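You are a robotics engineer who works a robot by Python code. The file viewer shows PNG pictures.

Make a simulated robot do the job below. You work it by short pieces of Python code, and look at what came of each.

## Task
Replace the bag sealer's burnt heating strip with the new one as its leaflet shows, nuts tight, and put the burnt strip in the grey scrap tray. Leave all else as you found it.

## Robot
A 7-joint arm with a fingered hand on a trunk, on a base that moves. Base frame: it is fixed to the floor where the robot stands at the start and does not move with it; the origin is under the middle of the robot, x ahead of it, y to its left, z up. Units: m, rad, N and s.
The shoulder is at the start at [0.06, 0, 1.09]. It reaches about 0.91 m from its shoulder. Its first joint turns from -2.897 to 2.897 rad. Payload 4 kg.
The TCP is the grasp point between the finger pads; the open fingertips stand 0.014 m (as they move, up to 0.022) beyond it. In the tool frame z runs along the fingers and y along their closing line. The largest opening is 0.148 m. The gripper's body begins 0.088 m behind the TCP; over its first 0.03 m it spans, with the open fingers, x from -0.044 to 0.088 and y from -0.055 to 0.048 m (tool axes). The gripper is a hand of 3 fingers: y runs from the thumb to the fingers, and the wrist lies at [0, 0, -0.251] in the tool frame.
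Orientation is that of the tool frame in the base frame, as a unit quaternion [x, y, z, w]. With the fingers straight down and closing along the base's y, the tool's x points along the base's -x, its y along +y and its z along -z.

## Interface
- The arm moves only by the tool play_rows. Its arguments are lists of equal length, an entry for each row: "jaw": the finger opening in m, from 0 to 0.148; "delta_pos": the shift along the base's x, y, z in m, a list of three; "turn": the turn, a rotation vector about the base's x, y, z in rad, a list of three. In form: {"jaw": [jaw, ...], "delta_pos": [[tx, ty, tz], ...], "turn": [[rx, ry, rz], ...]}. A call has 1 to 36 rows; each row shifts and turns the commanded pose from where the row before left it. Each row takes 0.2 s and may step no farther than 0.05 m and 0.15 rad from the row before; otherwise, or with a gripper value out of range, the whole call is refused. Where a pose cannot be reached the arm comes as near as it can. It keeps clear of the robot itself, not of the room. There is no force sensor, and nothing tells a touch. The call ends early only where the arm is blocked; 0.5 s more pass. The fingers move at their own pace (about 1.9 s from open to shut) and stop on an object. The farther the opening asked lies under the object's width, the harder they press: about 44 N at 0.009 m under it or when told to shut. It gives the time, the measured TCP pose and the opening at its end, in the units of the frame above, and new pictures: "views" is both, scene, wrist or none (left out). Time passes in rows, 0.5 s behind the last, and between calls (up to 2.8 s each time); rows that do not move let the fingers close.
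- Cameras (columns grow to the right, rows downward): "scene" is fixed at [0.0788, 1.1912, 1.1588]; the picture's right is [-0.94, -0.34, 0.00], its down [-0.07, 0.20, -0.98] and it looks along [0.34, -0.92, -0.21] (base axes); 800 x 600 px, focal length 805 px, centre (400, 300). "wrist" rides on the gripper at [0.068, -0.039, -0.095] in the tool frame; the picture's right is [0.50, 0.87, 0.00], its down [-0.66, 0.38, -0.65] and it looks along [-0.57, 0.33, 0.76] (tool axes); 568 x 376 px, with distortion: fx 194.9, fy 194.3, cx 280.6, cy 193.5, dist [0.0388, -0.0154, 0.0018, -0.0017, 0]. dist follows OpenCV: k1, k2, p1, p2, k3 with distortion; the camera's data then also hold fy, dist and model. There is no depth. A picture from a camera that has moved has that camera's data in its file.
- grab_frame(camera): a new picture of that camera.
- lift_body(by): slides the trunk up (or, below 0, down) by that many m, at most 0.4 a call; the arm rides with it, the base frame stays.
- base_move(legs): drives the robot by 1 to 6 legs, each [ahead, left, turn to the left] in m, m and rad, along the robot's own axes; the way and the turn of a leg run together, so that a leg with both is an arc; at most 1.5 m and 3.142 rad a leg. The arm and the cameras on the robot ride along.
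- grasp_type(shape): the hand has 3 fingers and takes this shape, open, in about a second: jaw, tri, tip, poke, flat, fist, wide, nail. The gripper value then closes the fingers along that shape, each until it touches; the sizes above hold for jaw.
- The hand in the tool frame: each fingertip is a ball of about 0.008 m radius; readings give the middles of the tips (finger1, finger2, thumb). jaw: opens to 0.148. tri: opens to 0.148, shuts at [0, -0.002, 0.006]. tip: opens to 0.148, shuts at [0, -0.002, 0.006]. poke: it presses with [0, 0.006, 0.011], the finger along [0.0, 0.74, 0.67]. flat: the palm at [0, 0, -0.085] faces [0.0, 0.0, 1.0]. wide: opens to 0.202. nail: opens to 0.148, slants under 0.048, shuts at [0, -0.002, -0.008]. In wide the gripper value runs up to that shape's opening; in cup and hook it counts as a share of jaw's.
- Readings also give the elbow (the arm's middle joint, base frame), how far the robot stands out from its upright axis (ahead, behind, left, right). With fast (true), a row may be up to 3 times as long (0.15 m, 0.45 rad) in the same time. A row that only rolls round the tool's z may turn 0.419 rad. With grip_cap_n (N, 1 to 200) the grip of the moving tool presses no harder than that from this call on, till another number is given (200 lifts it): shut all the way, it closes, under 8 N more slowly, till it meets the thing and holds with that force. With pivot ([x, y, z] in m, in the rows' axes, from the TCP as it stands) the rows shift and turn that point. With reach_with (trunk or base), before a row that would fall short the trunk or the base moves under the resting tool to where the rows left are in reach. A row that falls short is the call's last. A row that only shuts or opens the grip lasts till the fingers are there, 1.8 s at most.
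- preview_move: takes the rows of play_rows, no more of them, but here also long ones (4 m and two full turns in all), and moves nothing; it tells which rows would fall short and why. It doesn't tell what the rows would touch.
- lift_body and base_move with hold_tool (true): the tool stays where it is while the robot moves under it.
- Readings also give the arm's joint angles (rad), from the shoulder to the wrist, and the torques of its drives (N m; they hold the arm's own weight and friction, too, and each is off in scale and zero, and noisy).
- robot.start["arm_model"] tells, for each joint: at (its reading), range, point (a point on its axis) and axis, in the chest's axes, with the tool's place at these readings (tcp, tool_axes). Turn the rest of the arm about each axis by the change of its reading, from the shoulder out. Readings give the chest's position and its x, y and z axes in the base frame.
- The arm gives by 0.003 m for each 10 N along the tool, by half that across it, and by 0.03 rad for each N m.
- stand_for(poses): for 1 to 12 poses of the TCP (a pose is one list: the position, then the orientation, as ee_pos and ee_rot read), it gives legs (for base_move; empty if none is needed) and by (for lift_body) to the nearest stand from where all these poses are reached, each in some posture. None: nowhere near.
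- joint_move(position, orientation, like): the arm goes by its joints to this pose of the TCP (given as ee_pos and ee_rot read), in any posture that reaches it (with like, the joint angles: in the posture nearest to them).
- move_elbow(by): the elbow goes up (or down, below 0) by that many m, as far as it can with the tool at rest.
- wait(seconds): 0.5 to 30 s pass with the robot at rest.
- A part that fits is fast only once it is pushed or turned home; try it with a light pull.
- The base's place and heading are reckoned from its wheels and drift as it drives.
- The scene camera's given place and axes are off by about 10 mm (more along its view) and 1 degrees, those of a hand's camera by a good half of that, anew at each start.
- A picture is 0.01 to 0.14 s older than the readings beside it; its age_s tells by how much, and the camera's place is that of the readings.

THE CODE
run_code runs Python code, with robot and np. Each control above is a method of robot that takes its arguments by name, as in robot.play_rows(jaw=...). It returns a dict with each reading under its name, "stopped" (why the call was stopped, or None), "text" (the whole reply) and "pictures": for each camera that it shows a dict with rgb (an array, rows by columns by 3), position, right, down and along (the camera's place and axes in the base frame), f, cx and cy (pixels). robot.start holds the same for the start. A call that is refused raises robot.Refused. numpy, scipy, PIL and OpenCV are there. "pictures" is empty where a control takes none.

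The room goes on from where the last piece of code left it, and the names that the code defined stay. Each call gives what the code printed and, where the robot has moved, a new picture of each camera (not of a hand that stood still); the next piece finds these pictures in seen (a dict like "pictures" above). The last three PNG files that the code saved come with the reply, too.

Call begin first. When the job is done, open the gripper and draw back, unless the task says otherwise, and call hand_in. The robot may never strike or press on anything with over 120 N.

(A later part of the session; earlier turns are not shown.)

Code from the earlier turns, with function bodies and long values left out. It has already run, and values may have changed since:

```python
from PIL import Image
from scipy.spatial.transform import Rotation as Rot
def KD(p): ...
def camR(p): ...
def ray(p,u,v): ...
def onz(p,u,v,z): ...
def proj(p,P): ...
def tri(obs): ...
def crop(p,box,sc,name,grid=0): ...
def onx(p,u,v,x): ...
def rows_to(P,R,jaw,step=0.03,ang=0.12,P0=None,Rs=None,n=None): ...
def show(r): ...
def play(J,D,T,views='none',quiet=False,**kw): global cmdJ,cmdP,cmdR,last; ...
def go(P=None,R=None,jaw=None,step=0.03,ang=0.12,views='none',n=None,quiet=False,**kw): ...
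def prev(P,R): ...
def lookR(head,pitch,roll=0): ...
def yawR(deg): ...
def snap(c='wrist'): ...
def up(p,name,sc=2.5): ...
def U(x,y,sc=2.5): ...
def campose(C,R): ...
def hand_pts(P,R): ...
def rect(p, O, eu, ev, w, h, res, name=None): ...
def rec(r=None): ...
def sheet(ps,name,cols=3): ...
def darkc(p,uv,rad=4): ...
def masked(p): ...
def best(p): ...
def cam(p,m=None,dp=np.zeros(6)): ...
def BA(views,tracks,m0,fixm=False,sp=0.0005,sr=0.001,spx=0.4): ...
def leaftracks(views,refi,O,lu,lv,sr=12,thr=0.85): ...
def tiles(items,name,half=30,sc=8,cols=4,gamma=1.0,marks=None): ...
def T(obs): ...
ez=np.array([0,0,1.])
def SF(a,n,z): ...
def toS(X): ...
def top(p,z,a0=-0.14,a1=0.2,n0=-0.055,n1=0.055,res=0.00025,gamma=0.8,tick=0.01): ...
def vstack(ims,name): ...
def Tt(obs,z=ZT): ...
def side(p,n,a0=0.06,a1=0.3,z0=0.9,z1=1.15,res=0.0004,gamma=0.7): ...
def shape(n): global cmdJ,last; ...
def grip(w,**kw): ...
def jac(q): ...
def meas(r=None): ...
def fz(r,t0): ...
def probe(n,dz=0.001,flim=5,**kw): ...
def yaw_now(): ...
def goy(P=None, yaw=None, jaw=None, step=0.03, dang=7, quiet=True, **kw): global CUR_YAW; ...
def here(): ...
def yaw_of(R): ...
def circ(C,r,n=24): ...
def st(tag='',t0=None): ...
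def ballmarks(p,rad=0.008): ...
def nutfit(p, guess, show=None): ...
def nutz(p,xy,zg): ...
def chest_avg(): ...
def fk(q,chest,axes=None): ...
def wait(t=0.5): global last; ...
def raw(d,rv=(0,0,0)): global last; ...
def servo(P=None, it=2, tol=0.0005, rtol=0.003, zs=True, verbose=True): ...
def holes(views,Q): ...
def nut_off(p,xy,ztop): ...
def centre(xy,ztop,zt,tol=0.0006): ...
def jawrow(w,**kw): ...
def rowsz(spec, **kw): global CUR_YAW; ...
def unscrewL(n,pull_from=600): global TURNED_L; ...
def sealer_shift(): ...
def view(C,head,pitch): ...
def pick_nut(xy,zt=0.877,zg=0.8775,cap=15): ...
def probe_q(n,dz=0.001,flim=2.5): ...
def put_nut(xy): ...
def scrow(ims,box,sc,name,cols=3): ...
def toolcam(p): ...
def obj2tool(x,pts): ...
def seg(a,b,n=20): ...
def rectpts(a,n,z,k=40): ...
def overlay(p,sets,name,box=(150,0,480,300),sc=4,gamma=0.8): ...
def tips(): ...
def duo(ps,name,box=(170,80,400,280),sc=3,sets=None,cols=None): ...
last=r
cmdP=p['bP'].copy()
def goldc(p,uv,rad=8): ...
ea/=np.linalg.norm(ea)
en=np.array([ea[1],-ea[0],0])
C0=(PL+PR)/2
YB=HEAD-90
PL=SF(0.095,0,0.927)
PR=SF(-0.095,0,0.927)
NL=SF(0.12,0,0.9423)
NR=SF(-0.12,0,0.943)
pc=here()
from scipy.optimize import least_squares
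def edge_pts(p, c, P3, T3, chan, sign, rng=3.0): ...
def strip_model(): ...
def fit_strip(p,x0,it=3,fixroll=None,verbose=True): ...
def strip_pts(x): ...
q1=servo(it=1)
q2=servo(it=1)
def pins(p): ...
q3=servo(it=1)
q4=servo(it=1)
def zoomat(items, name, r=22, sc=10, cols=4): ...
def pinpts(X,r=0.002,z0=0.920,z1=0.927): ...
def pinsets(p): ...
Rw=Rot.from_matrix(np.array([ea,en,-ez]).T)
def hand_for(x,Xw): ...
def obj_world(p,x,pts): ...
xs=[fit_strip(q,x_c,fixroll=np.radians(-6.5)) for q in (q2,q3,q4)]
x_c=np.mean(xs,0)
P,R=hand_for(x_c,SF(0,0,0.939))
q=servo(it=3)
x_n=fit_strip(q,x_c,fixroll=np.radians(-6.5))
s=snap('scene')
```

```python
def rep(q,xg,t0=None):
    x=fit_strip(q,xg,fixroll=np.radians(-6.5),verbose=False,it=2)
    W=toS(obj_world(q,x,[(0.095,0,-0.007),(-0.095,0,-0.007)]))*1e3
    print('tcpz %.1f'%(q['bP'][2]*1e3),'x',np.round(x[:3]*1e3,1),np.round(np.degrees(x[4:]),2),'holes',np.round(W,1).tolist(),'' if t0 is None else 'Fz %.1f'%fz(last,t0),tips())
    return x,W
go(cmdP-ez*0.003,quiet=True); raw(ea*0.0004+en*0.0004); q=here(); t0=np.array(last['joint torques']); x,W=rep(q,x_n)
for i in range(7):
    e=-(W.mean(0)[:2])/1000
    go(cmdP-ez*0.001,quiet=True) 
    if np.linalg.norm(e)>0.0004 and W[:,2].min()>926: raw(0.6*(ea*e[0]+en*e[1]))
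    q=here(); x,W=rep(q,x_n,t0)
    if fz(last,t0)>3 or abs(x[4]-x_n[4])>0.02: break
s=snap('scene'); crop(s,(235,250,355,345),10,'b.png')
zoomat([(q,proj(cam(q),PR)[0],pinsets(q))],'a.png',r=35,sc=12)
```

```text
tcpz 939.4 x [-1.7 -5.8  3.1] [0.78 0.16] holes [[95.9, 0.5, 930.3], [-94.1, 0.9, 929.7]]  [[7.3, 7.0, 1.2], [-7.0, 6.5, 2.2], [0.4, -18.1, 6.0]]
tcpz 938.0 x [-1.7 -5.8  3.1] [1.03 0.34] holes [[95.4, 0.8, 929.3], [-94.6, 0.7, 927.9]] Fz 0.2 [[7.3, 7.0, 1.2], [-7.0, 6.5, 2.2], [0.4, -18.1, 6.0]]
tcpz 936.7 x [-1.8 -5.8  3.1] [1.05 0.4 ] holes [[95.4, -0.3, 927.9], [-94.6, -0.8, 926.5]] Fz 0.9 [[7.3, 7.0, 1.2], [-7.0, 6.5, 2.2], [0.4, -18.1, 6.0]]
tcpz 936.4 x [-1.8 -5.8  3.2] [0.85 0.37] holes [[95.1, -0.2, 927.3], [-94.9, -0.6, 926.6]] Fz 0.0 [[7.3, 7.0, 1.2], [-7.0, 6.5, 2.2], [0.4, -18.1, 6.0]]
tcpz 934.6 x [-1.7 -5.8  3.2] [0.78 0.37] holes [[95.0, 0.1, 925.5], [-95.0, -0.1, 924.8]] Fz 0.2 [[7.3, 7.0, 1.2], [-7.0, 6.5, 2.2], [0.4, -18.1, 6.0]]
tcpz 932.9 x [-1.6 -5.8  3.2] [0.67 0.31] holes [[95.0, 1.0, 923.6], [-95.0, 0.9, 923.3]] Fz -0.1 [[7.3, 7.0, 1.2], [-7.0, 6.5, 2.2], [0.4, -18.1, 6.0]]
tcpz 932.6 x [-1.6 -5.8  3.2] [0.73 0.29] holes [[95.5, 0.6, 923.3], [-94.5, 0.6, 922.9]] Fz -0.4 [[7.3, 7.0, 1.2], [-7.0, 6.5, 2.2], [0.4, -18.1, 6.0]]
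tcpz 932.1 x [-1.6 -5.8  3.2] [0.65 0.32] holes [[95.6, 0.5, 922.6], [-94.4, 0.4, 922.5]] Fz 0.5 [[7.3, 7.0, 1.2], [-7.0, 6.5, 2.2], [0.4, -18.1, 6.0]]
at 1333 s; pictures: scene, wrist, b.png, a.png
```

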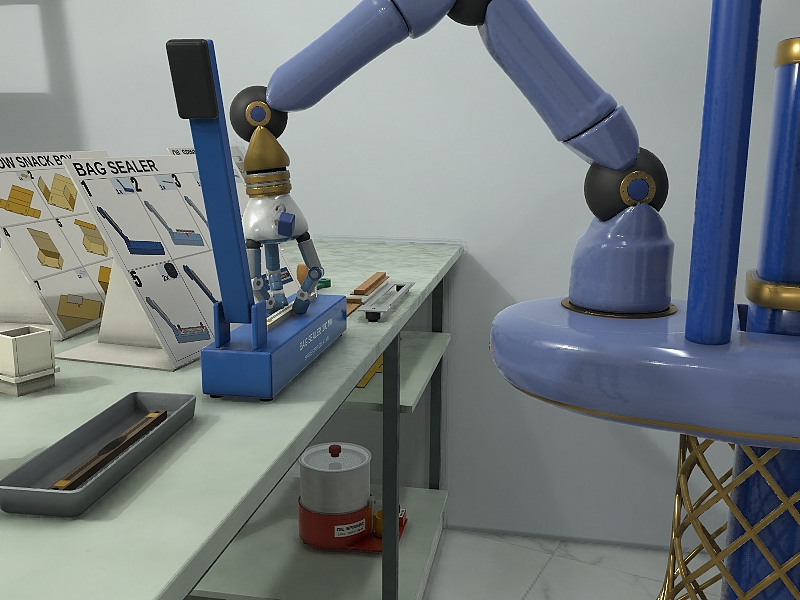

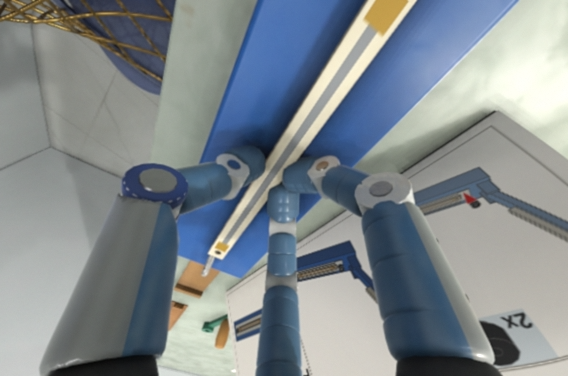

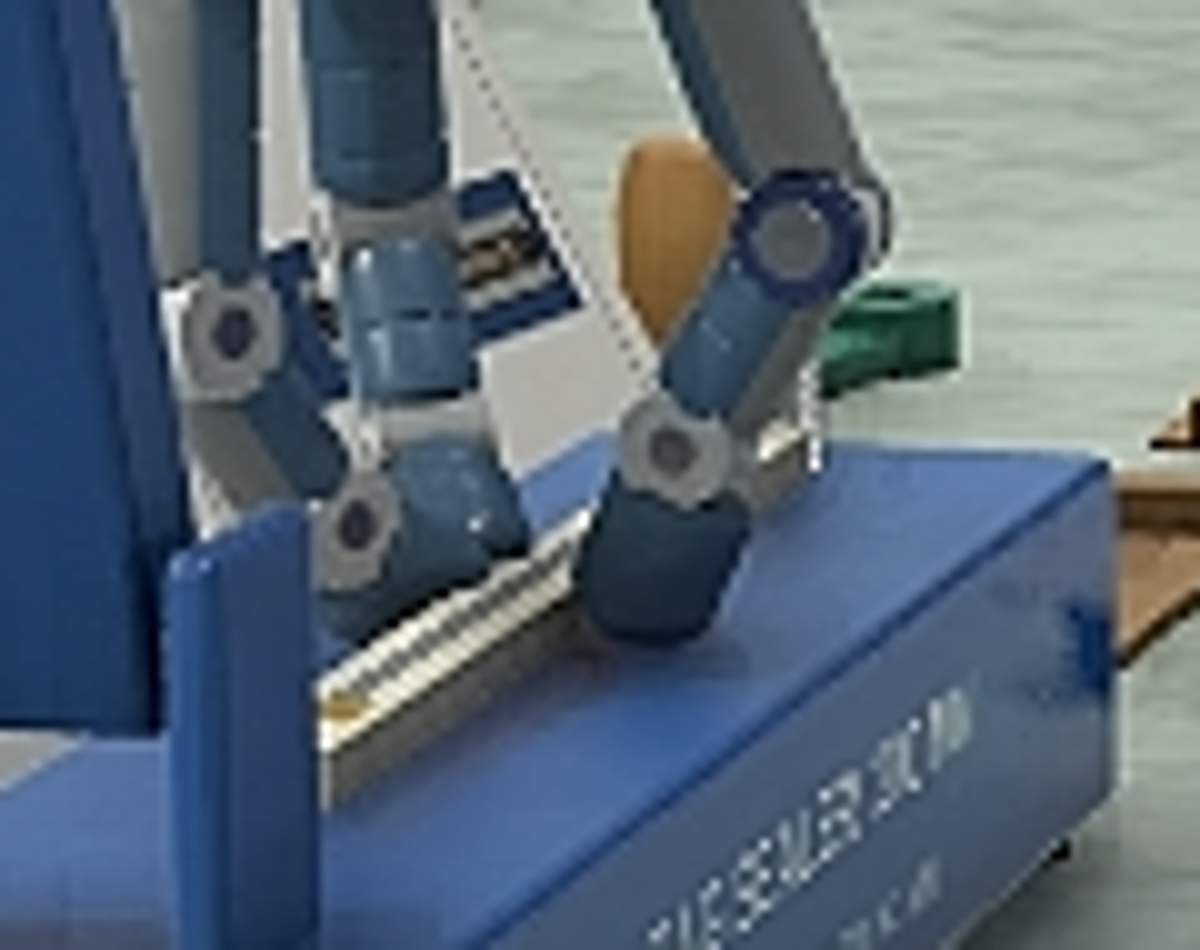

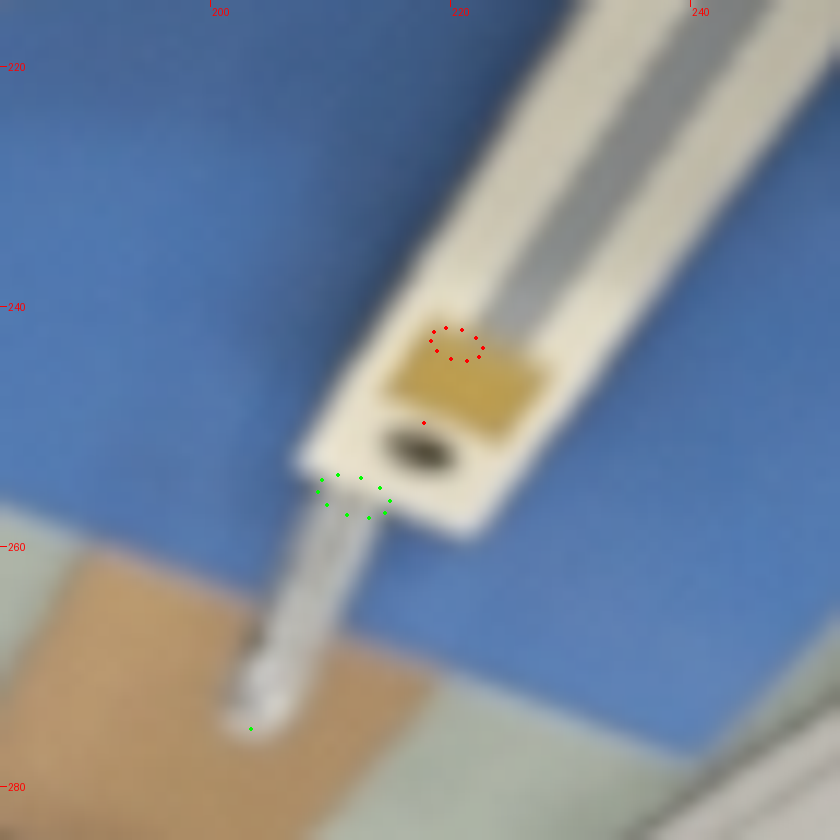

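```python
for i in range(5):
    go(cmdP-ez*0.0008,quiet=True); q=here(); x,W=rep(q,x_n,t0)
    if fz(last,t0)>3: break
go(cmdP+ez*0.0008,quiet=True)
grip(0.022); grip(0.032); q5=here()
go(cmdP+ez*0.012,step=0.004,quiet=True)
go(SF(0.02,0.004,0.955),yawR(YB),step=0.006,ang=0.03,quiet=True); CUR_YAW=YB; q6=servo(it=1)
im=top(q6,0.9275,-0.13,0.13,-0.025,0.025,res=0.00015); im.save('a.png')
s=snap('scene'); crop(s,(235,250,355,345),10,'b.png')
```

```text
tcpz 932.2 x [-1.7 -5.8  3.2] [0.64 0.34] holes [[95.6, 0.7, 922.8], [-94.4, 0.7, 922.6]] Fz 3.0 [[7.3, 7.0, 1.2], [-7.0, 6.5, 2.2], [0.4, -18.1, 6.0]]
grip 0.022 -> 0.0213 [[0.0142, 0.0078, 0.0045], [-0.0155, 0.0085, 0.0046], [0.0005, -0.0198, 0.0057]]
grip 0.032 -> 0.033 [[0.0245, 0.0118, 0.0064], [-0.0242, 0.0133, 0.0069], [0.0, -0.0244, 0.006]]
servo res mm [-0.3  0.9  0.7] rot [ 0.0011 -0.0044  0.0051]
at 1342 s; pictures: scene, wrist, a.png, b.png
```

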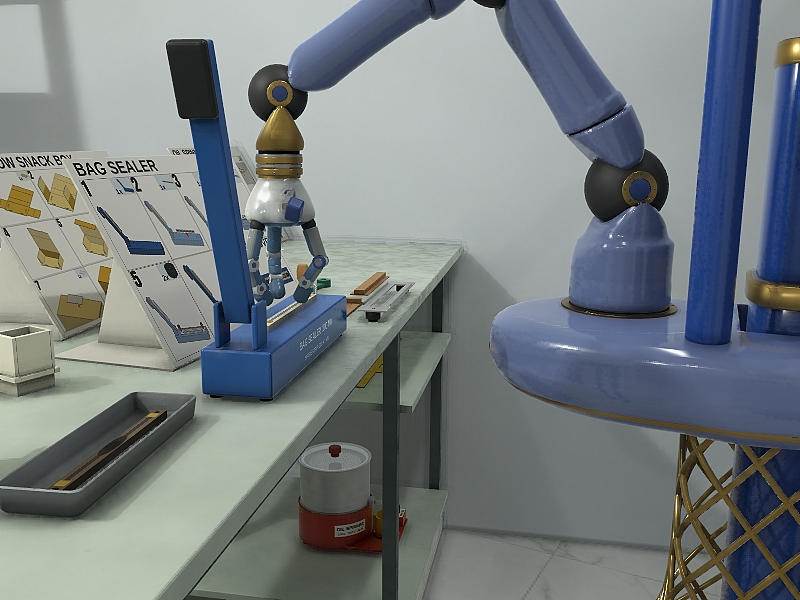

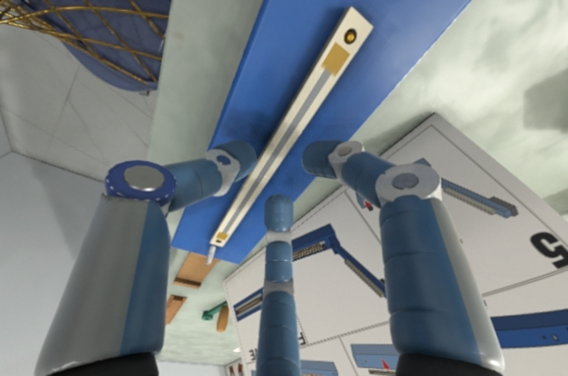

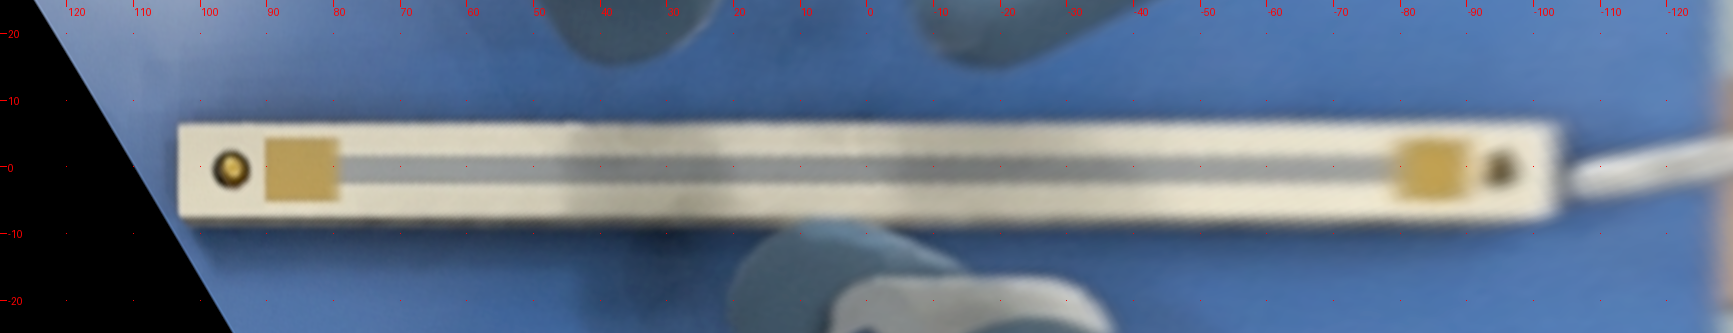

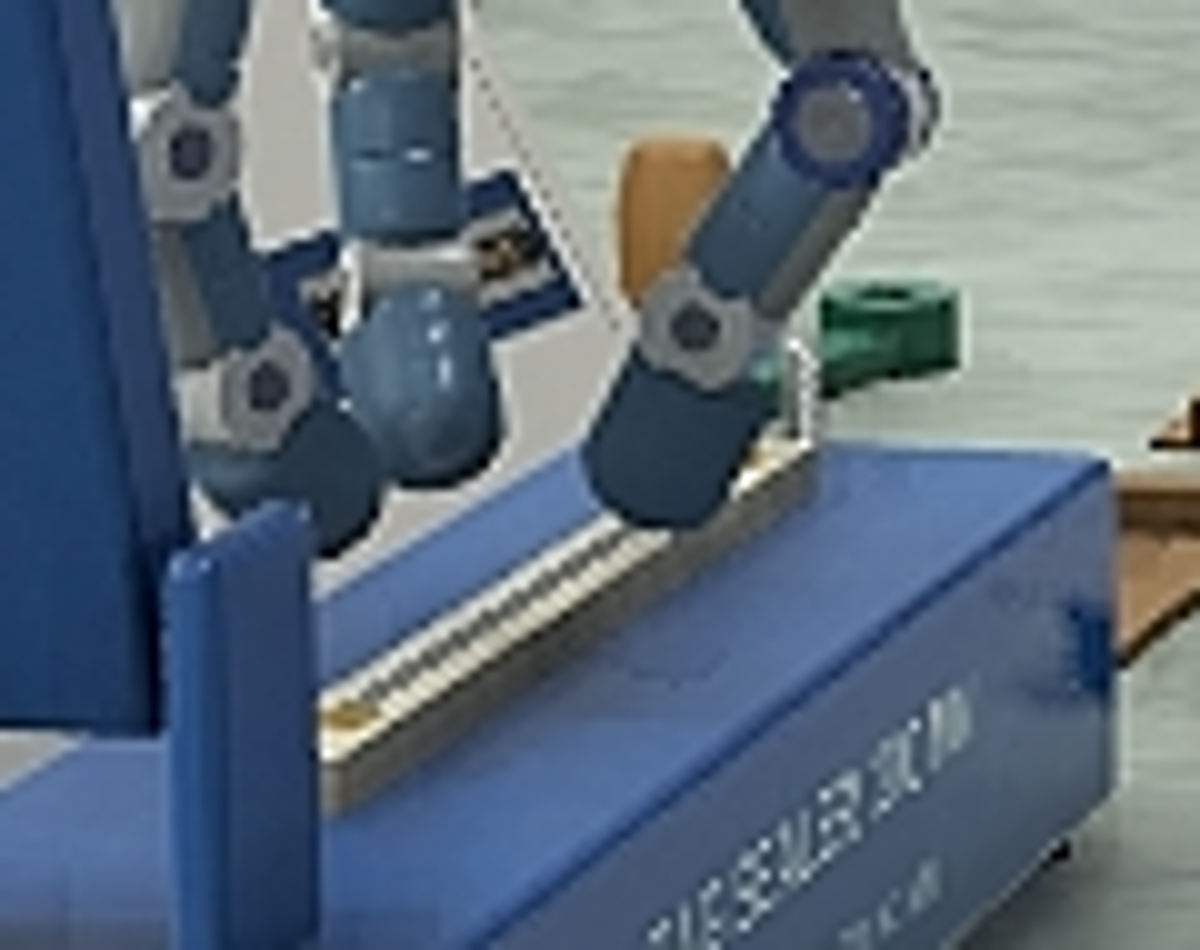

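```python
def world2x(p,Xw,R=None):
    R=Rw if R is None else R
    return np.r_[p['bR'].inv().apply(Xw-p['bP']),(p['bR'].inv()*R).as_rotvec()]
goy(SF(0.0,0.012,0.965),jaw=0.07,step=0.01); q7=servo(it=1)
goy(SF(0.04,-0.01,0.975),step=0.015); q8=servo(it=1)
for q in (q6,q7,q8):
    x0=world2x(q,SF(0,0,0.9275)); x=fit_strip(q,x0,fixroll=x0[3]); print(np.round(toS(obj_world(q,x,[(0.095,0,0),(-0.095,0,0)]))*1e3,1).tolist())
for X in (SF(0.0845,0,0.9275),SF(-0.0845,0,0.9275)):
    ob=[]
    for q in (q6,q7,q8):
        uv=proj(cam(q),X)[0]; g=goldc(q,uv,rad=12 if X@ea>C0@ea else 6)
        if g: ob.append((q,*g))
    Y,e=T(ob); print(np.round(toS(Y)*1e3,1),e)
vstack([top(q,0.9275,-0.13,0.13,-0.025,0.025,res=0.00015) for q in (q7,q8)],'a.png') if False else None
```

```text
servo res mm [ 0.3 -1.6 -1.2] rot [-0.0013  0.0003 -0.0019]
servo res mm [-0.7 -0.2 -0.4] rot [-0.0006 -0.0004 -0.0003]
x mm [-21.25  -4.59  27.92] deg [0.25 0.3  0.21] n 140 rms 0.16 {np.str_('padR'): (0.01, 0.1), np.str_('edge1'): (0.0, 0.13), np.str_('edge-1'): (-0.12, 0.15), np.str_('padL'): (-0.02, 0.05), np.str_('padR2'): (0.41, 0.16), np.str_('wire'): (-0.14, 0.12)} hole [ 0.16 -0.02]
[[94.7, -0.7, 928.2], [-95.3, -0.4, 927.2]]
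x mm [  4.4  -12.81  34.71] deg [-0.03 -0.58  0.09] n 127 rms 0.15 {np.str_('padR'): (0.23, 0.1), np.str_('edge1'): (0.08, 0.08), np.str_('edge-1'): (-0.05, 0.1), np.str_('padR2'): (0.3, 0.06), np.str_('wire'): (-0.14, 0.13)} hole [-0.12 -0.09]
[[97.8, -0.5, 928.0], [-92.2, -1.1, 930.2]]
x mm [-40.08   9.95  45.86] deg [ 0.01  0.68 -0.23] n 140 rms 0.14 {np.str_('padR'): (-0.0, 0.1), np.str_('edge1'): (-0.01, 0.13), np.str_('edge-1'): (-0.09, 0.14), np.str_('padL'): (-0.02, 0.05), np.str_('padR2'): (0.46, 0.12), np.str_('wire'): (-0.09, 0.08)} hole [ 0.04 -0.16]
[[94.8, -1.1, 929.9], [-95.2, -0.4, 927.7]]
[ 121.7  -94.8 1213.4] [0.0]
[-86.   -0.4 927.2] [0.0003, 0.0001, 0.0002]
at 1347 s; pictures: scene, wrist
```

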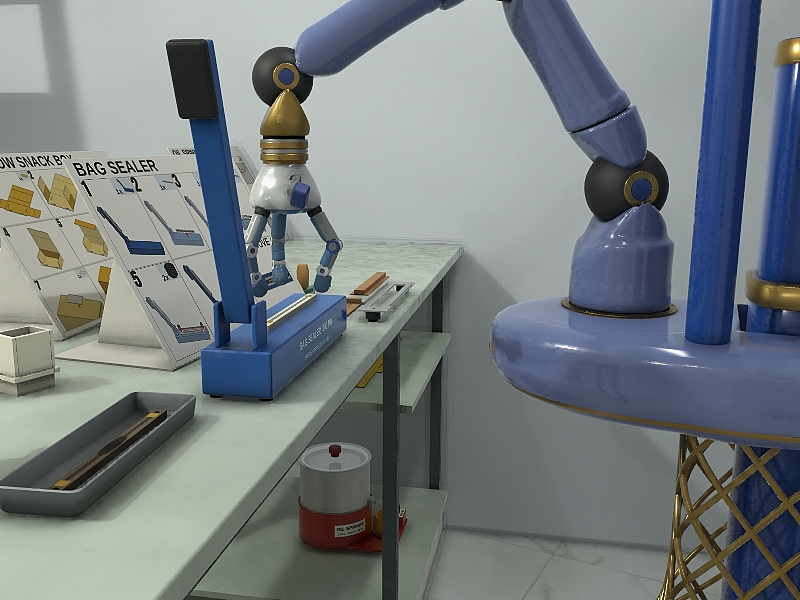

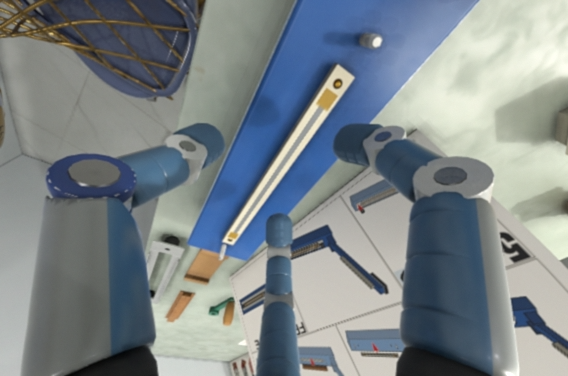

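```python
goy(SF(0.0,0.0,1.0),step=0.02); shape('nail')
goy(SF(-0.47,0.02,0.99),jaw=0.06,step=0.035); c1=here()
goy(SF(-0.52,0.02,0.93),jaw=0.06,step=0.02); c2=servo(it=1)
goy(SF(-0.545,0.02,0.905),step=0.015); c3=servo(it=1)
vstack([top(q,0.869,-0.67,-0.42,-0.02,0.05,res=0.00015) for q in (c1,c2,c3)],'a.png')
```

```text
nail 0.1429 [[0.0716, 0.0411, 0.0061], [-0.0704, 0.0404, 0.0063], [-0.0003, -0.0811, 0.0062]]
servo res mm [-1.6  0.6  0.7] rot [0.0041 0.0011 0.0007]
servo res mm [-0.2  0.1  0.3] rot [-0.0028  0.0004  0.0003]
at 1358 s; pictures: scene, wrist, a.png
```

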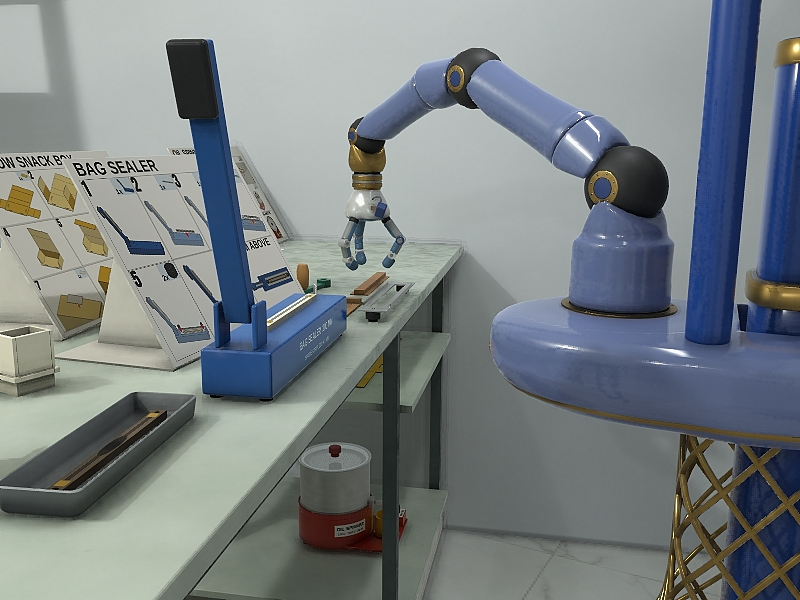

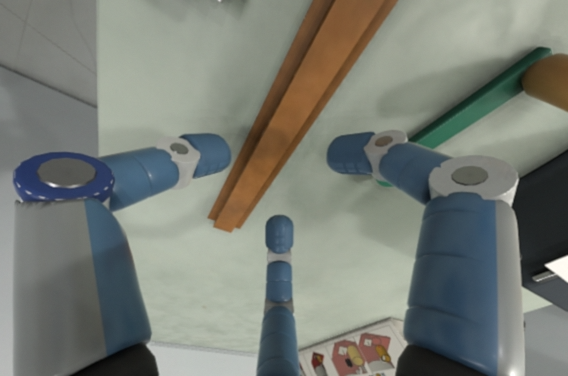

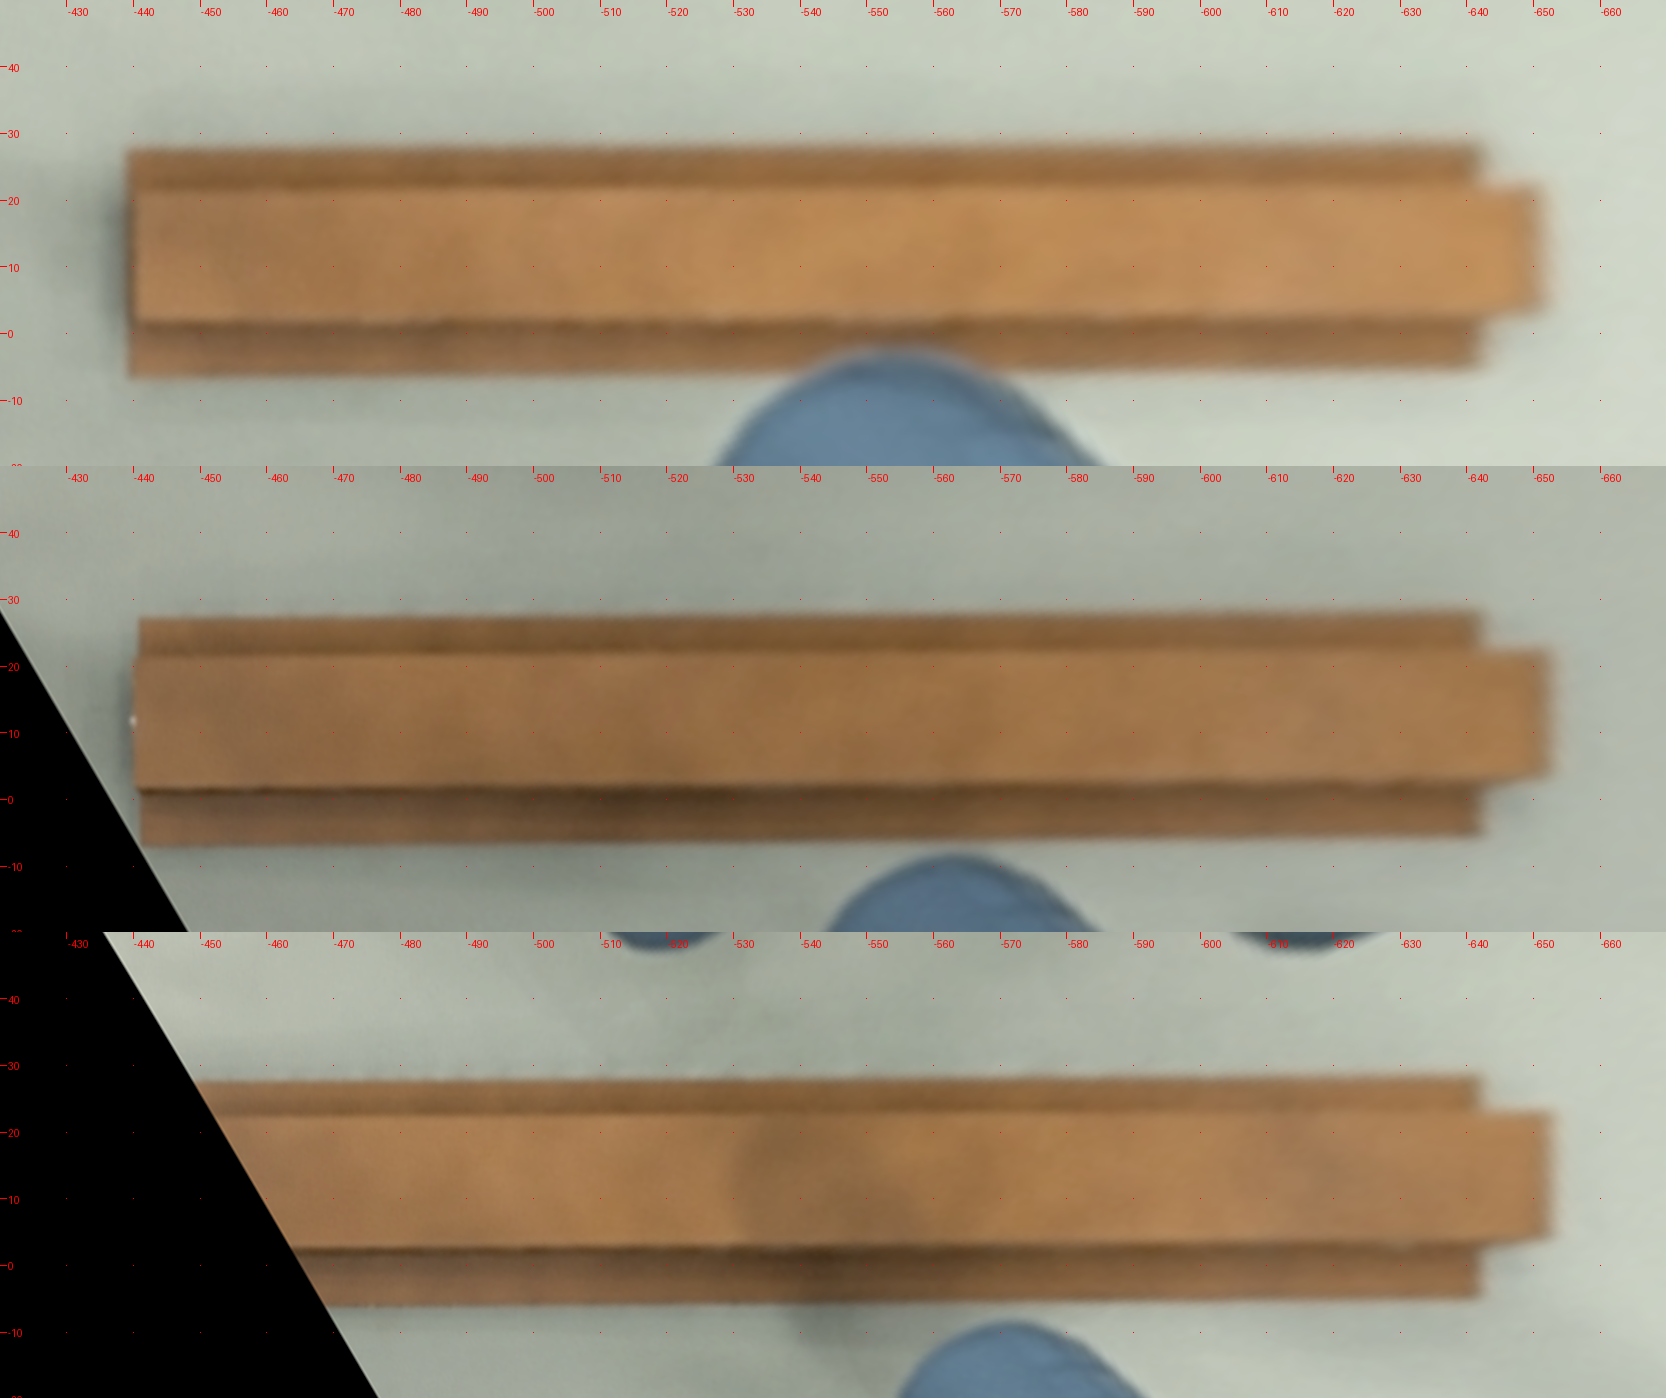

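```python
goy(SF(-0.50,0.02,0.93),step=0.02); goy(SF(-0.41,0.035,0.925),jaw=0.06,step=0.025); c4=here()
uv=proj(cam(c4),SF(-0.44,0.012,0.865))[0]; zoomat([(c4,uv,[]),(pc,(200,262),[])],'a.png',r=35,sc=12)
```

```text
at 1361 s; pictures: scene, wrist, a.png
```

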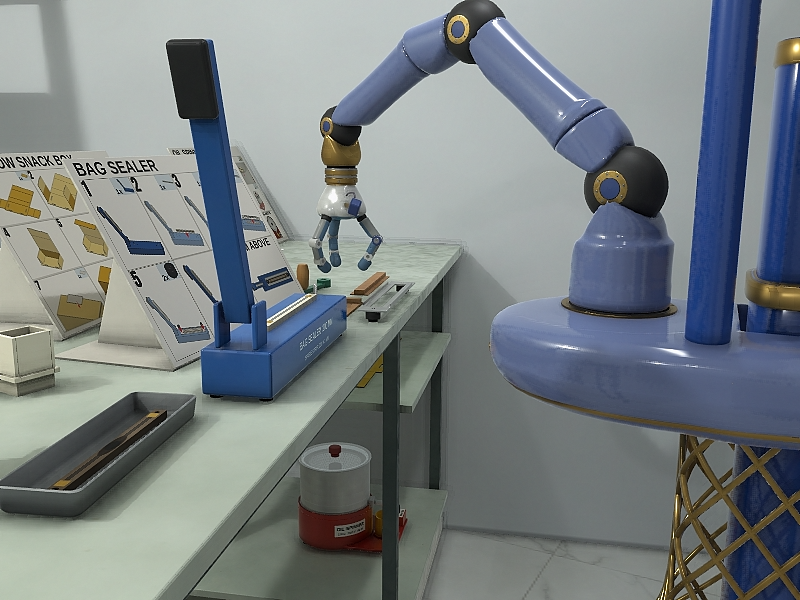

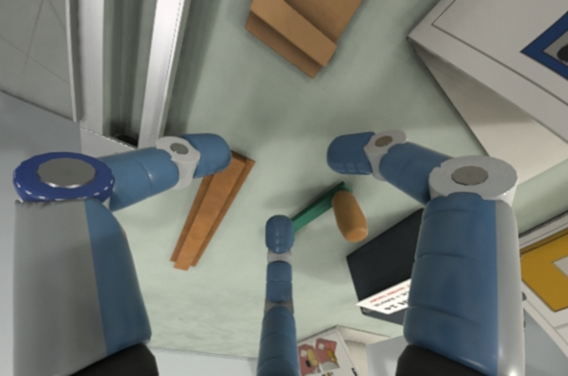

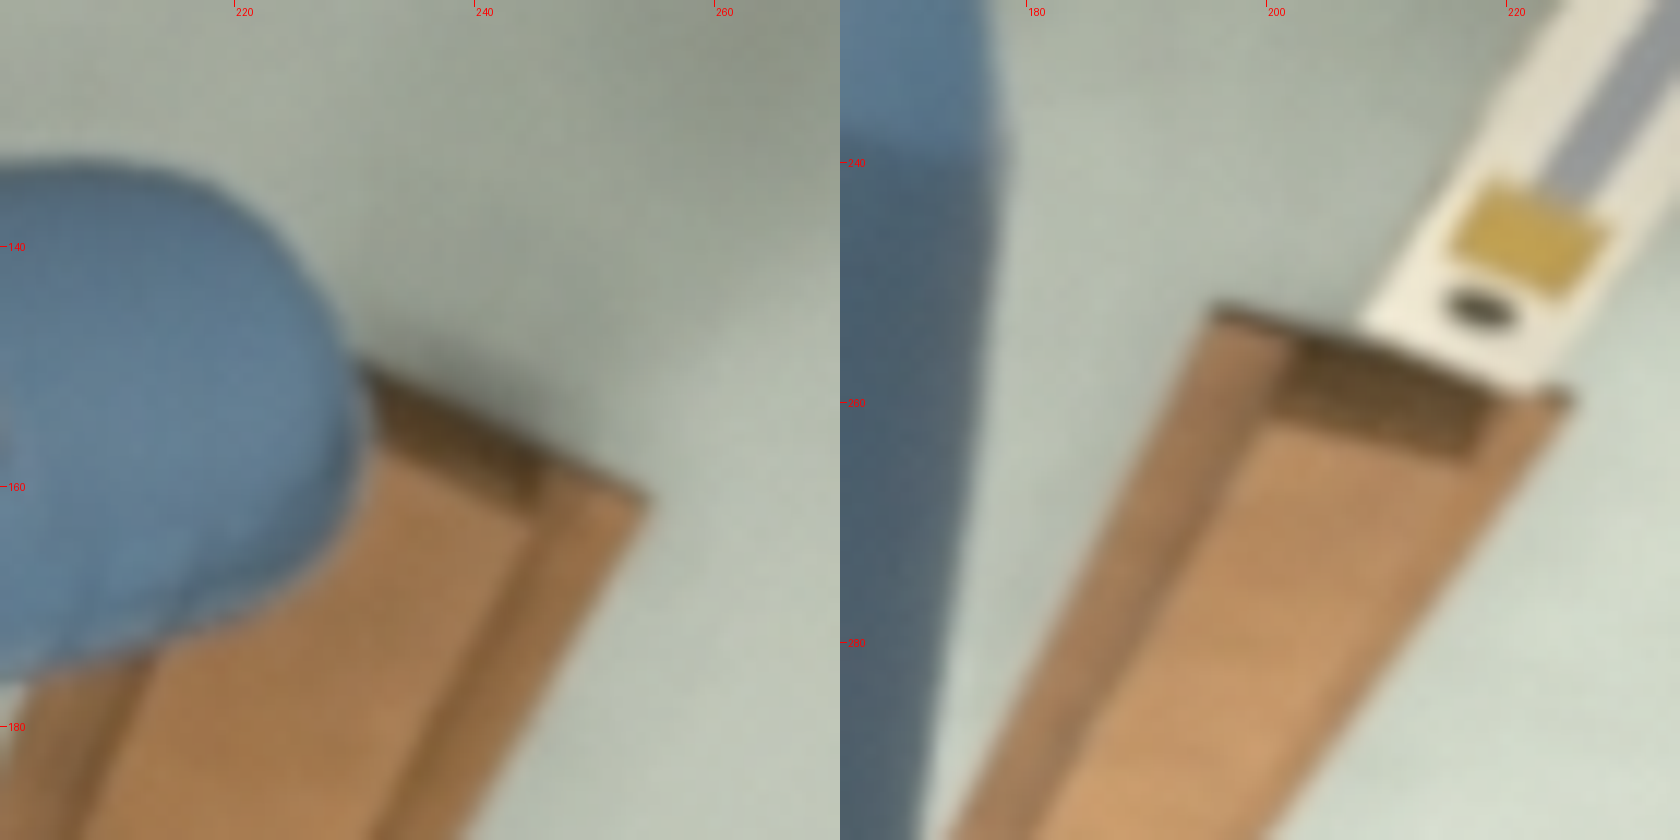

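```python
def fit_obj(p,x0,M,it=3,prior=None,verbose=True,rng=2.5,mask=None):
    c=toolcam(p); rgb=p['rgb'].astype('f4'); ch={'R':rgb[...,0],'B':rgb[...,2],'G':rgb[...,1],'RG':(rgb[...,0]-rgb[...,1])*2,'RB':rgb[...,0]-rgb[...,2],'L':rgb.mean(2)}; x=np.array(x0,float)
    for k in range(it):
        obs=[]; Rm=Rot.from_rotvec(x[3:])
        for (X,t,n,cn,sg,tag) in M:
            o=edge_pts(p,c,[obj2tool(x,[X])[0]],[(Rm.apply(t),Rm.apply(n))],ch[cn],sg,rng)[0]
            if o: obs.append((X,o[0],o[1],tag))
        Xs=np.array([o[0] for o in obs]); U=np.array([o[1] for o in obs]); N=np.array([o[2] for o in obs])
        def res(y):
            r=((proj(c,obj2tool(y,Xs))-U)*N).sum(1)
            return r if prior is None else np.r_[r,(y-prior[0])*prior[1]]
        s=least_squares(res,x,loss='soft_l1',f_scale=0.3,x_scale=[.001]*3+[.01]*3); x=s.x
    r=res(x)[:len(obs)]; tags=np.array([o[3] for o in obs])
    if verbose: print('x mm',np.round(x[:3]*1e3,2),'deg',np.round(np.degrees(x[3:]),2),'n',len(obs),'rms %.2f'%r.std(),{str(t):(int((tags==t).sum()),round(float(r[tags==t].mean()),2),round(float(r[tags==t].std()),2)) for t in sorted(set(tags))})
    return x
def cover_model(skip=(-0.045,0.045),hl=0.1058,hw=0.010,fw=0.0175,h=0.009,ft=0.0015):
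    M=[]
    for x in np.arange(-0.097,0.103,0.004):
        if skip[0]<x<skip[1]: continue
        M.append(((x,fw,-h+ft),(1,0,0),(0,1,0),'RB',-1,'ffar')); M.append(((x,-fw,-h+ft/2),(1,0,0),(0,-1,0),'RB',-1,'fnear'))
        M.append(((x,hw,0),(1,0,0),(0,1,0),'R',-1,'hfar')); M.append(((x,-hw,0),(1,0,0),(0,-1,0),'R',-1,'hnear'))
    for y in np.arange(-0.007,0.0071,0.002):
        M.append(((hl,y,0),(0,1,0),(1,0,0),'RB',-1,'endL')); M.append(((-hl,y,0),(0,1,0),(-1,0,0),'RB',-1,'endR'))
    return M
def cover_pts(x): return obj2tool(x,np.vstack([rectpts(0.1058,0.010,0),rectpts(0.1058,0.0175,-0.0075)]))
goy(SF(-0.524,0.018,0.925),step=0.025); goy(SF(-0.524,0.0182,0.89),jaw=0.038,step=0.012); c5=servo(it=2)
for q in (c2,c3,c5):
    x0=world2x(q,SF(-0.546,0.0124,0.869)); x=fit_obj(q,x0,cover_model(skip=(-0.03,0.03)),prior=(x0,np.array([0,0,1000,300,300,0])))
    print(np.round(toS(obj_world(q,x,[(0.1,0,0),(0,0,0),(-0.1,0,0)]))*1e3,1).tolist())
overlay(c5,[(toolcam(c5),cover_pts(x),'red')],'a.png',box=(180,0,450,280),sc=4); print(tips())
```

```text
servo res mm [-0.2 -0.7  0.9] rot [ 0.0024  0.0001 -0.0002]
x mm [-26.98  -6.49  60.79] deg [-0.   -0.18 -0.32] n 155 rms 0.34 {'endL': (8, 0.01, 0.14), 'endR': (8, 0.07, 0.06), 'ffar': (35, -0.21, 0.12), 'fnear': (35, -0.38, 0.18), 'hfar': (34, 0.24, 0.07), 'hnear': (35, 0.43, 0.1)}
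[[-445.9, 11.4, 869.9], [-545.9, 12.0, 869.8], [-645.9, 12.6, 869.6]]
x mm [-0.6  -7.1  35.39] deg [-0.04  0.18 -0.27] n 133 rms 0.40 {'endR': (8, 0.0, 0.06), 'ffar': (34, -0.17, 0.13), 'fnear': (29, -0.36, 0.26), 'hfar': (32, 0.33, 0.1), 'hnear': (30, 0.62, 0.14)}
[[-445.6, 12.2, 869.9], [-545.6, 12.7, 869.9], [-645.6, 13.2, 869.8]]
x mm [-22.2   -5.48  20.6 ] deg [ 0.06 -0.03 -0.34] n 143 rms 0.42 {'endL': (6, 0.02, 0.05), 'endR': (8, 0.08, 0.06), 'ffar': (35, -0.15, 0.12), 'fnear': (34, -0.45, 0.17), 'hfar': (25, 0.33, 0.19), 'hnear': (35, 0.59, 0.16)}
[[-446.8, 11.8, 870.4], [-546.8, 12.4, 870.2], [-646.8, 13.0, 870.0]]
[[23.5, 12.7, -8.3], [-23.4, 13.1, -8.6], [0.1, -25.9, -8.4]]
at 1366 s; pictures: scene, wrist, a.png
```

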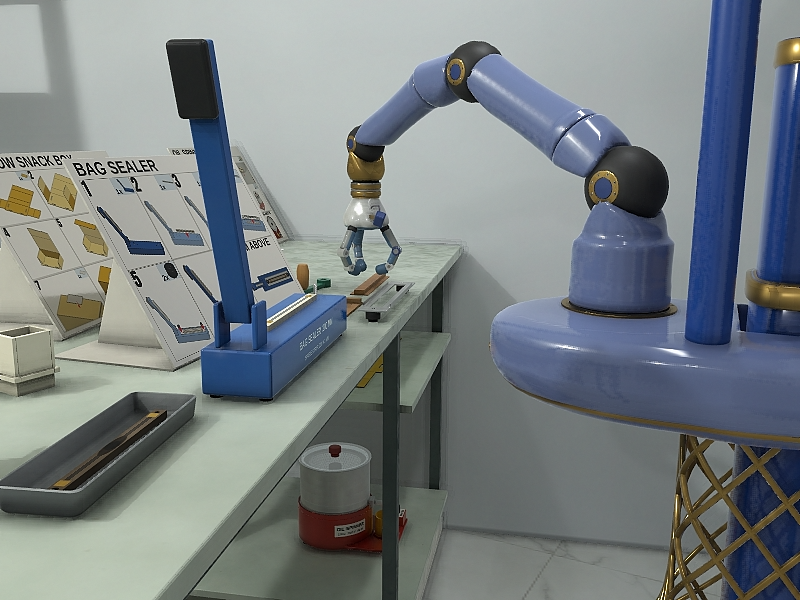

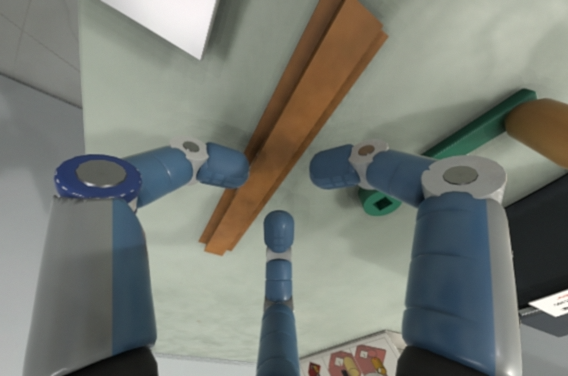

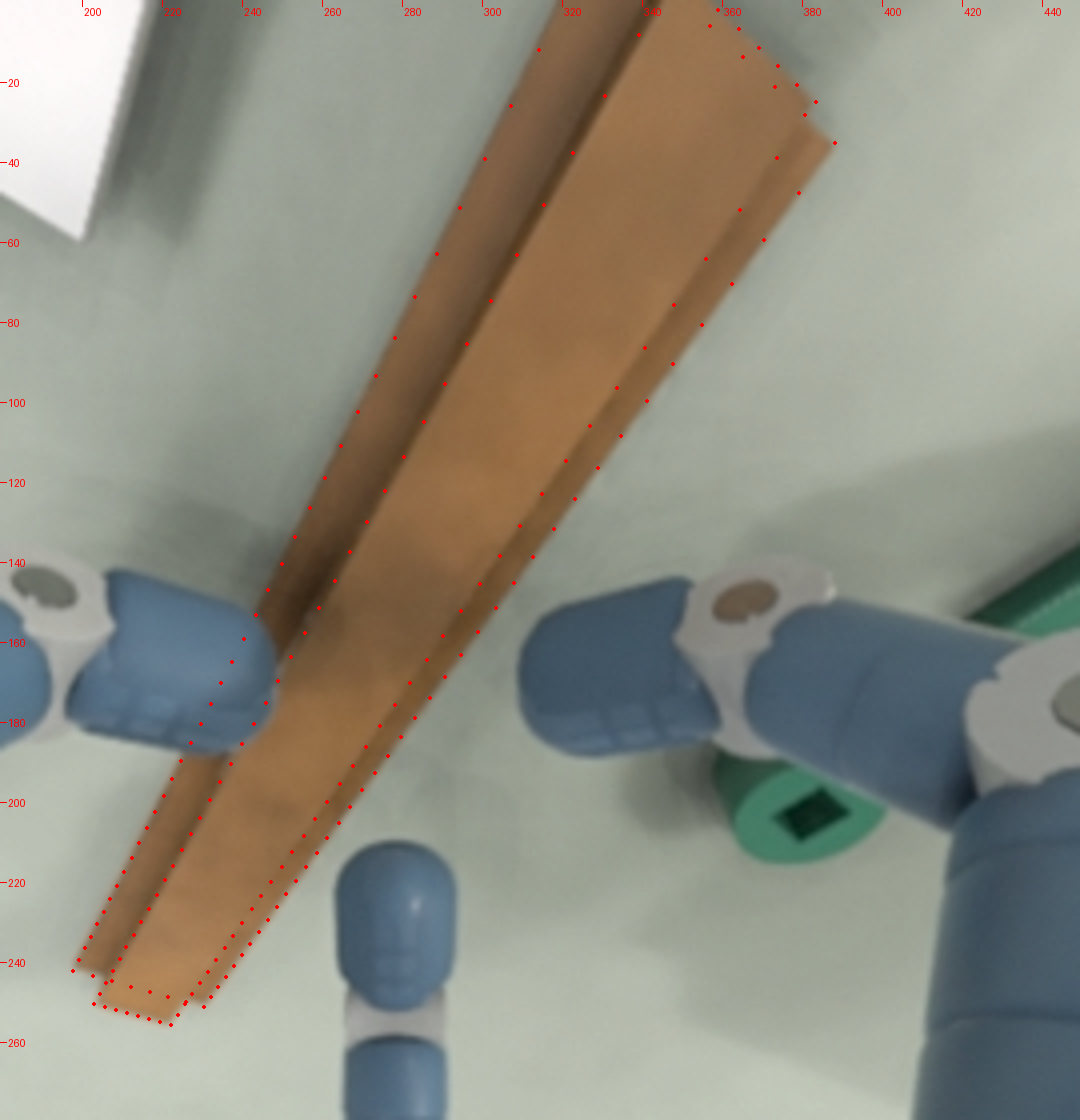

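```python
CM=cover_model(skip=(-0.012,0.06),hw=0.00975,fw=0.0177)
goy(SF(-0.524,0.0182,0.869),step=0.006); c6=servo(it=2)
x0=world2x(c6,SF(-0.546,0.0124,0.870)); x=fit_obj(c6,x0,CM,prior=(x0,np.array([0,0,500,300,300,0])))
probe(12,flim=6)
c7=here(); x7=fit_obj(c7,world2x(c7,SF(-0.546,0.0124,0.870)),CM,prior=(x0,np.array([0,0,0,300,300,0])))
grip(0.025,grip_cap_n=10); c8=here(); x8=fit_obj(c8,x7,CM); st()
```

```text
servo res mm [ 0.8 -1.3  0.2] rot [-0.0052 -0.0032 -0.0007]
x mm [-20.82  -6.1   -1.4 ] deg [ 0.83  0.4  -0.34] n 117 rms 0.22 {'endR': (8, -0.0, 0.08), 'ffar': (30, 0.13, 0.25), 'fnear': (31, -0.11, 0.15), 'hfar': (16, -0.06, 0.15), 'hnear': (32, 0.17, 0.16)}
cmdz 868.0 z 869.2 d 1.2 Fz -0.0 [-0.31, -21.44, -0.19, -5.55, -0.02, 0.1, 0.0] tipz [-8.2, -8.6, -8.4]
cmdz 867.0 z 867.8 d 0.8 Fz 0.2 [-0.39, -22.04, -0.15, -5.35, -0.02, 0.04, 0.03] tipz [-8.2, -8.6, -8.4]
cmdz 866.0 z 866.3 d 0.3 Fz -0.4 [-0.22, -21.48, -0.13, -5.7, 0.0, 0.05, 0.02] tipz [-8.2, -8.6, -8.4]
cmdz 865.0 z 865.7 d 0.7 Fz -0.3 [-0.25, -21.02, -0.2, -5.77, -0.01, 0.16, 0.03] tipz [-8.2, -8.6, -8.4]
cmdz 864.0 z 863.3 d -0.7 Fz 0.4 [0.0, -21.87, -0.28, -5.28, 0.03, 0.03, 0.0] tipz [-8.2, -8.6, -8.4]
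cmdz 863.0 z 863.3 d 0.3 Fz -0.4 [-0.31, -21.17, -0.1, -5.78, -0.01, 0.02, 0.02] tipz [-8.2, -8.6, -8.4]
cmdz 862.0 z 861.6 d -0.4 Fz 0.8 [0.03, -21.59, -0.14, -5.18, 0.01, 0.01, 0.0] tipz [-8.2, -8.6, -8.4]
cmdz 861.0 z 861.1 d 0.1 Fz 2.6 [-0.02, -19.99, -0.34, -4.75, -0.06, 0.04, 0.02] tipz [-8.2, -8.6, -8.4]
cmdz 860.0 z 862.2 d 2.2 Fz 3.4 [-0.71, -19.92, -0.07, -4.44, 0.04, 0.16, 0.04] tipz [-8.2, -8.6, -8.4]
cmdz 859.0 z 862.4 d 3.4 Fz 4.3 [-0.45, -18.29, -0.05, -4.42, 0.04, 0.07, 0.02] tipz [-9.6, -8.6, -8.4]
cmdz 858.0 z 861.8 d 3.8 Fz 6.9 [-0.22, -17.14, 0.03, -3.52, -0.01, 0.05, 0.0] tipz [-7.5, -8.6, -8.4]
x mm [-21.69  -5.2   -8.91] deg [ 1.2   0.41 -0.36] n 118 rms 0.18 {'endR': (8, -0.0, 0.09), 'ffar': (29, 0.1, 0.14), 'fnear': (31, -0.07, 0.12), 'hfar': (18, -0.08, 0.24), 'hnear': (32, 0.13, 0.14)}
grip 0.025 -> 0.0273 [[0.0143, 0.0097, -0.0106], [-0.0137, 0.0118, -0.0116], [-0.0001, -0.022, -0.0097]]
x mm [-22.17  -5.93 -10.37] deg [ 1.54  0.63 -0.34] n 118 rms 0.13 {'endR': (8, -0.0, 0.15), 'ffar': (31, 0.01, 0.08), 'fnear': (31, 0.0, 0.09), 'hfar': (16, -0.04, 0.21), 'hnear': (32, 0.01, 0.15)}
 yaw -79.4/-79.4 S [-523.9   17.9  860.1] d [-0.3  0.1  2.1] w 0.0259 tau [-0.11, -18.63, -0.16, -3.89, -0.02, 0.21, 0.04]  tr [17.6, 17.1, 21.6] tz [-10.2, -9.7, -9.7]
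at 1377 s; pictures: scene, wrist
```

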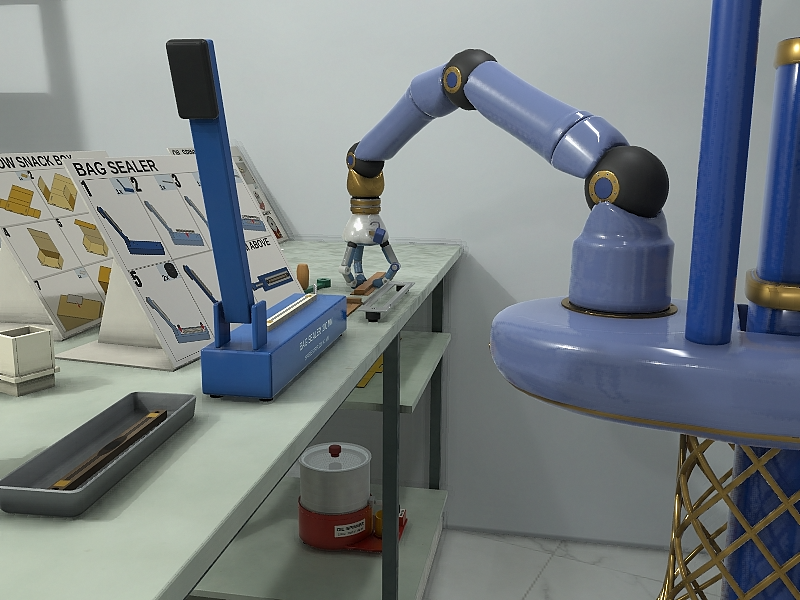

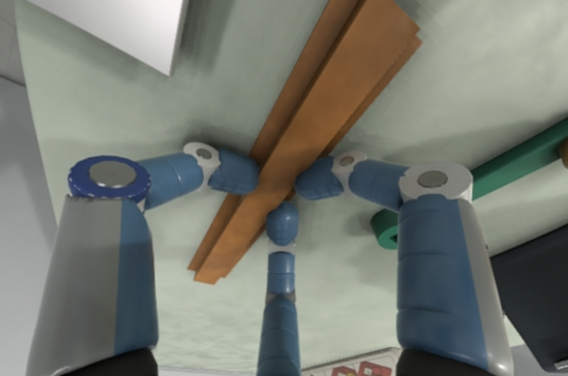

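```python
def fit_cov(q,xg,verbose=True,prior=None):
    x=fit_obj(q,xg,CM,it=2,rng=5,verbose=False,prior=(xg,np.array([0,0,100,30,30,0]))) 
    return fit_obj(q,x,CM,it=2,verbose=verbose,prior=prior)
x8=fit_cov(c8,x8)
goy(cmdP+ez*0.004,step=0.002); q=here(); x=fit_cov(q,x8); st()
goy(cmdP+ez*0.005,step=0.002); q=here(); x=fit_cov(q,x); st()
print(np.round(toS(obj_world(q,x,[(0.1,0,0),(0,0,0),(-0.1,0,0)]))*1e3,1).tolist())
overlay(q,[(toolcam(q),cover_pts(x),'red')],'a.png',box=(180,0,450,290),sc=4)
```

```text
x mm [-23.    -5.9  -10.22] deg [ 1.52  0.71 -0.37] n 124 rms 0.23 {'endL': (5, 0.03, 0.2), 'endR': (8, 0.05, 0.14), 'ffar': (31, -0.01, 0.08), 'fnear': (31, -0.03, 0.07), 'hfar': (17, -0.17, 0.51), 'hnear': (32, 0.01, 0.16)}
x mm [-23.02  -6.64  -9.23] deg [ 1.74  0.72 -0.25] n 123 rms 0.15 {'endL': (5, -0.0, 0.12), 'endR': (8, 0.03, 0.12), 'ffar': (31, 0.0, 0.2), 'fnear': (31, -0.03, 0.08), 'hfar': (16, 0.01, 0.14), 'hnear': (32, 0.03, 0.16)}
 yaw -79.4/-79.4 S [-523.6   17.2  860.9] d [-1.1  0.2 -1.1] w 0.0264 tau [-0.27, -20.98, -0.24, -5.71, 0.01, 0.09, 0.04]  tr [19.1, 18.7, 21.7] tz [-9.0, -8.9, -8.3]
x mm [-23.17  -6.82  -9.17] deg [1.96 1.17 0.06] n 123 rms 0.19 {'endL': (5, 0.01, 0.08), 'endR': (8, 0.1, 0.14), 'ffar': (31, -0.03, 0.23), 'fnear': (31, -0.08, 0.08), 'hfar': (16, -0.02, 0.18), 'hnear': (32, 0.06, 0.2)}
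 yaw -79.4/-79.4 S [-523.7   16.5  867.6] d [-1.8  0.   0.6] w 0.0263 tau [-0.21, -21.4, -0.23, -5.69, 0.0, 0.11, 0.02]  tr [19.1, 18.7, 21.7] tz [-9.0, -8.9, -8.3]
[[-446.5, 9.7, 878.4], [-546.5, 9.5, 877.1], [-646.5, 9.3, 875.7]]
at 1380 s; pictures: scene, wrist, a.png
```

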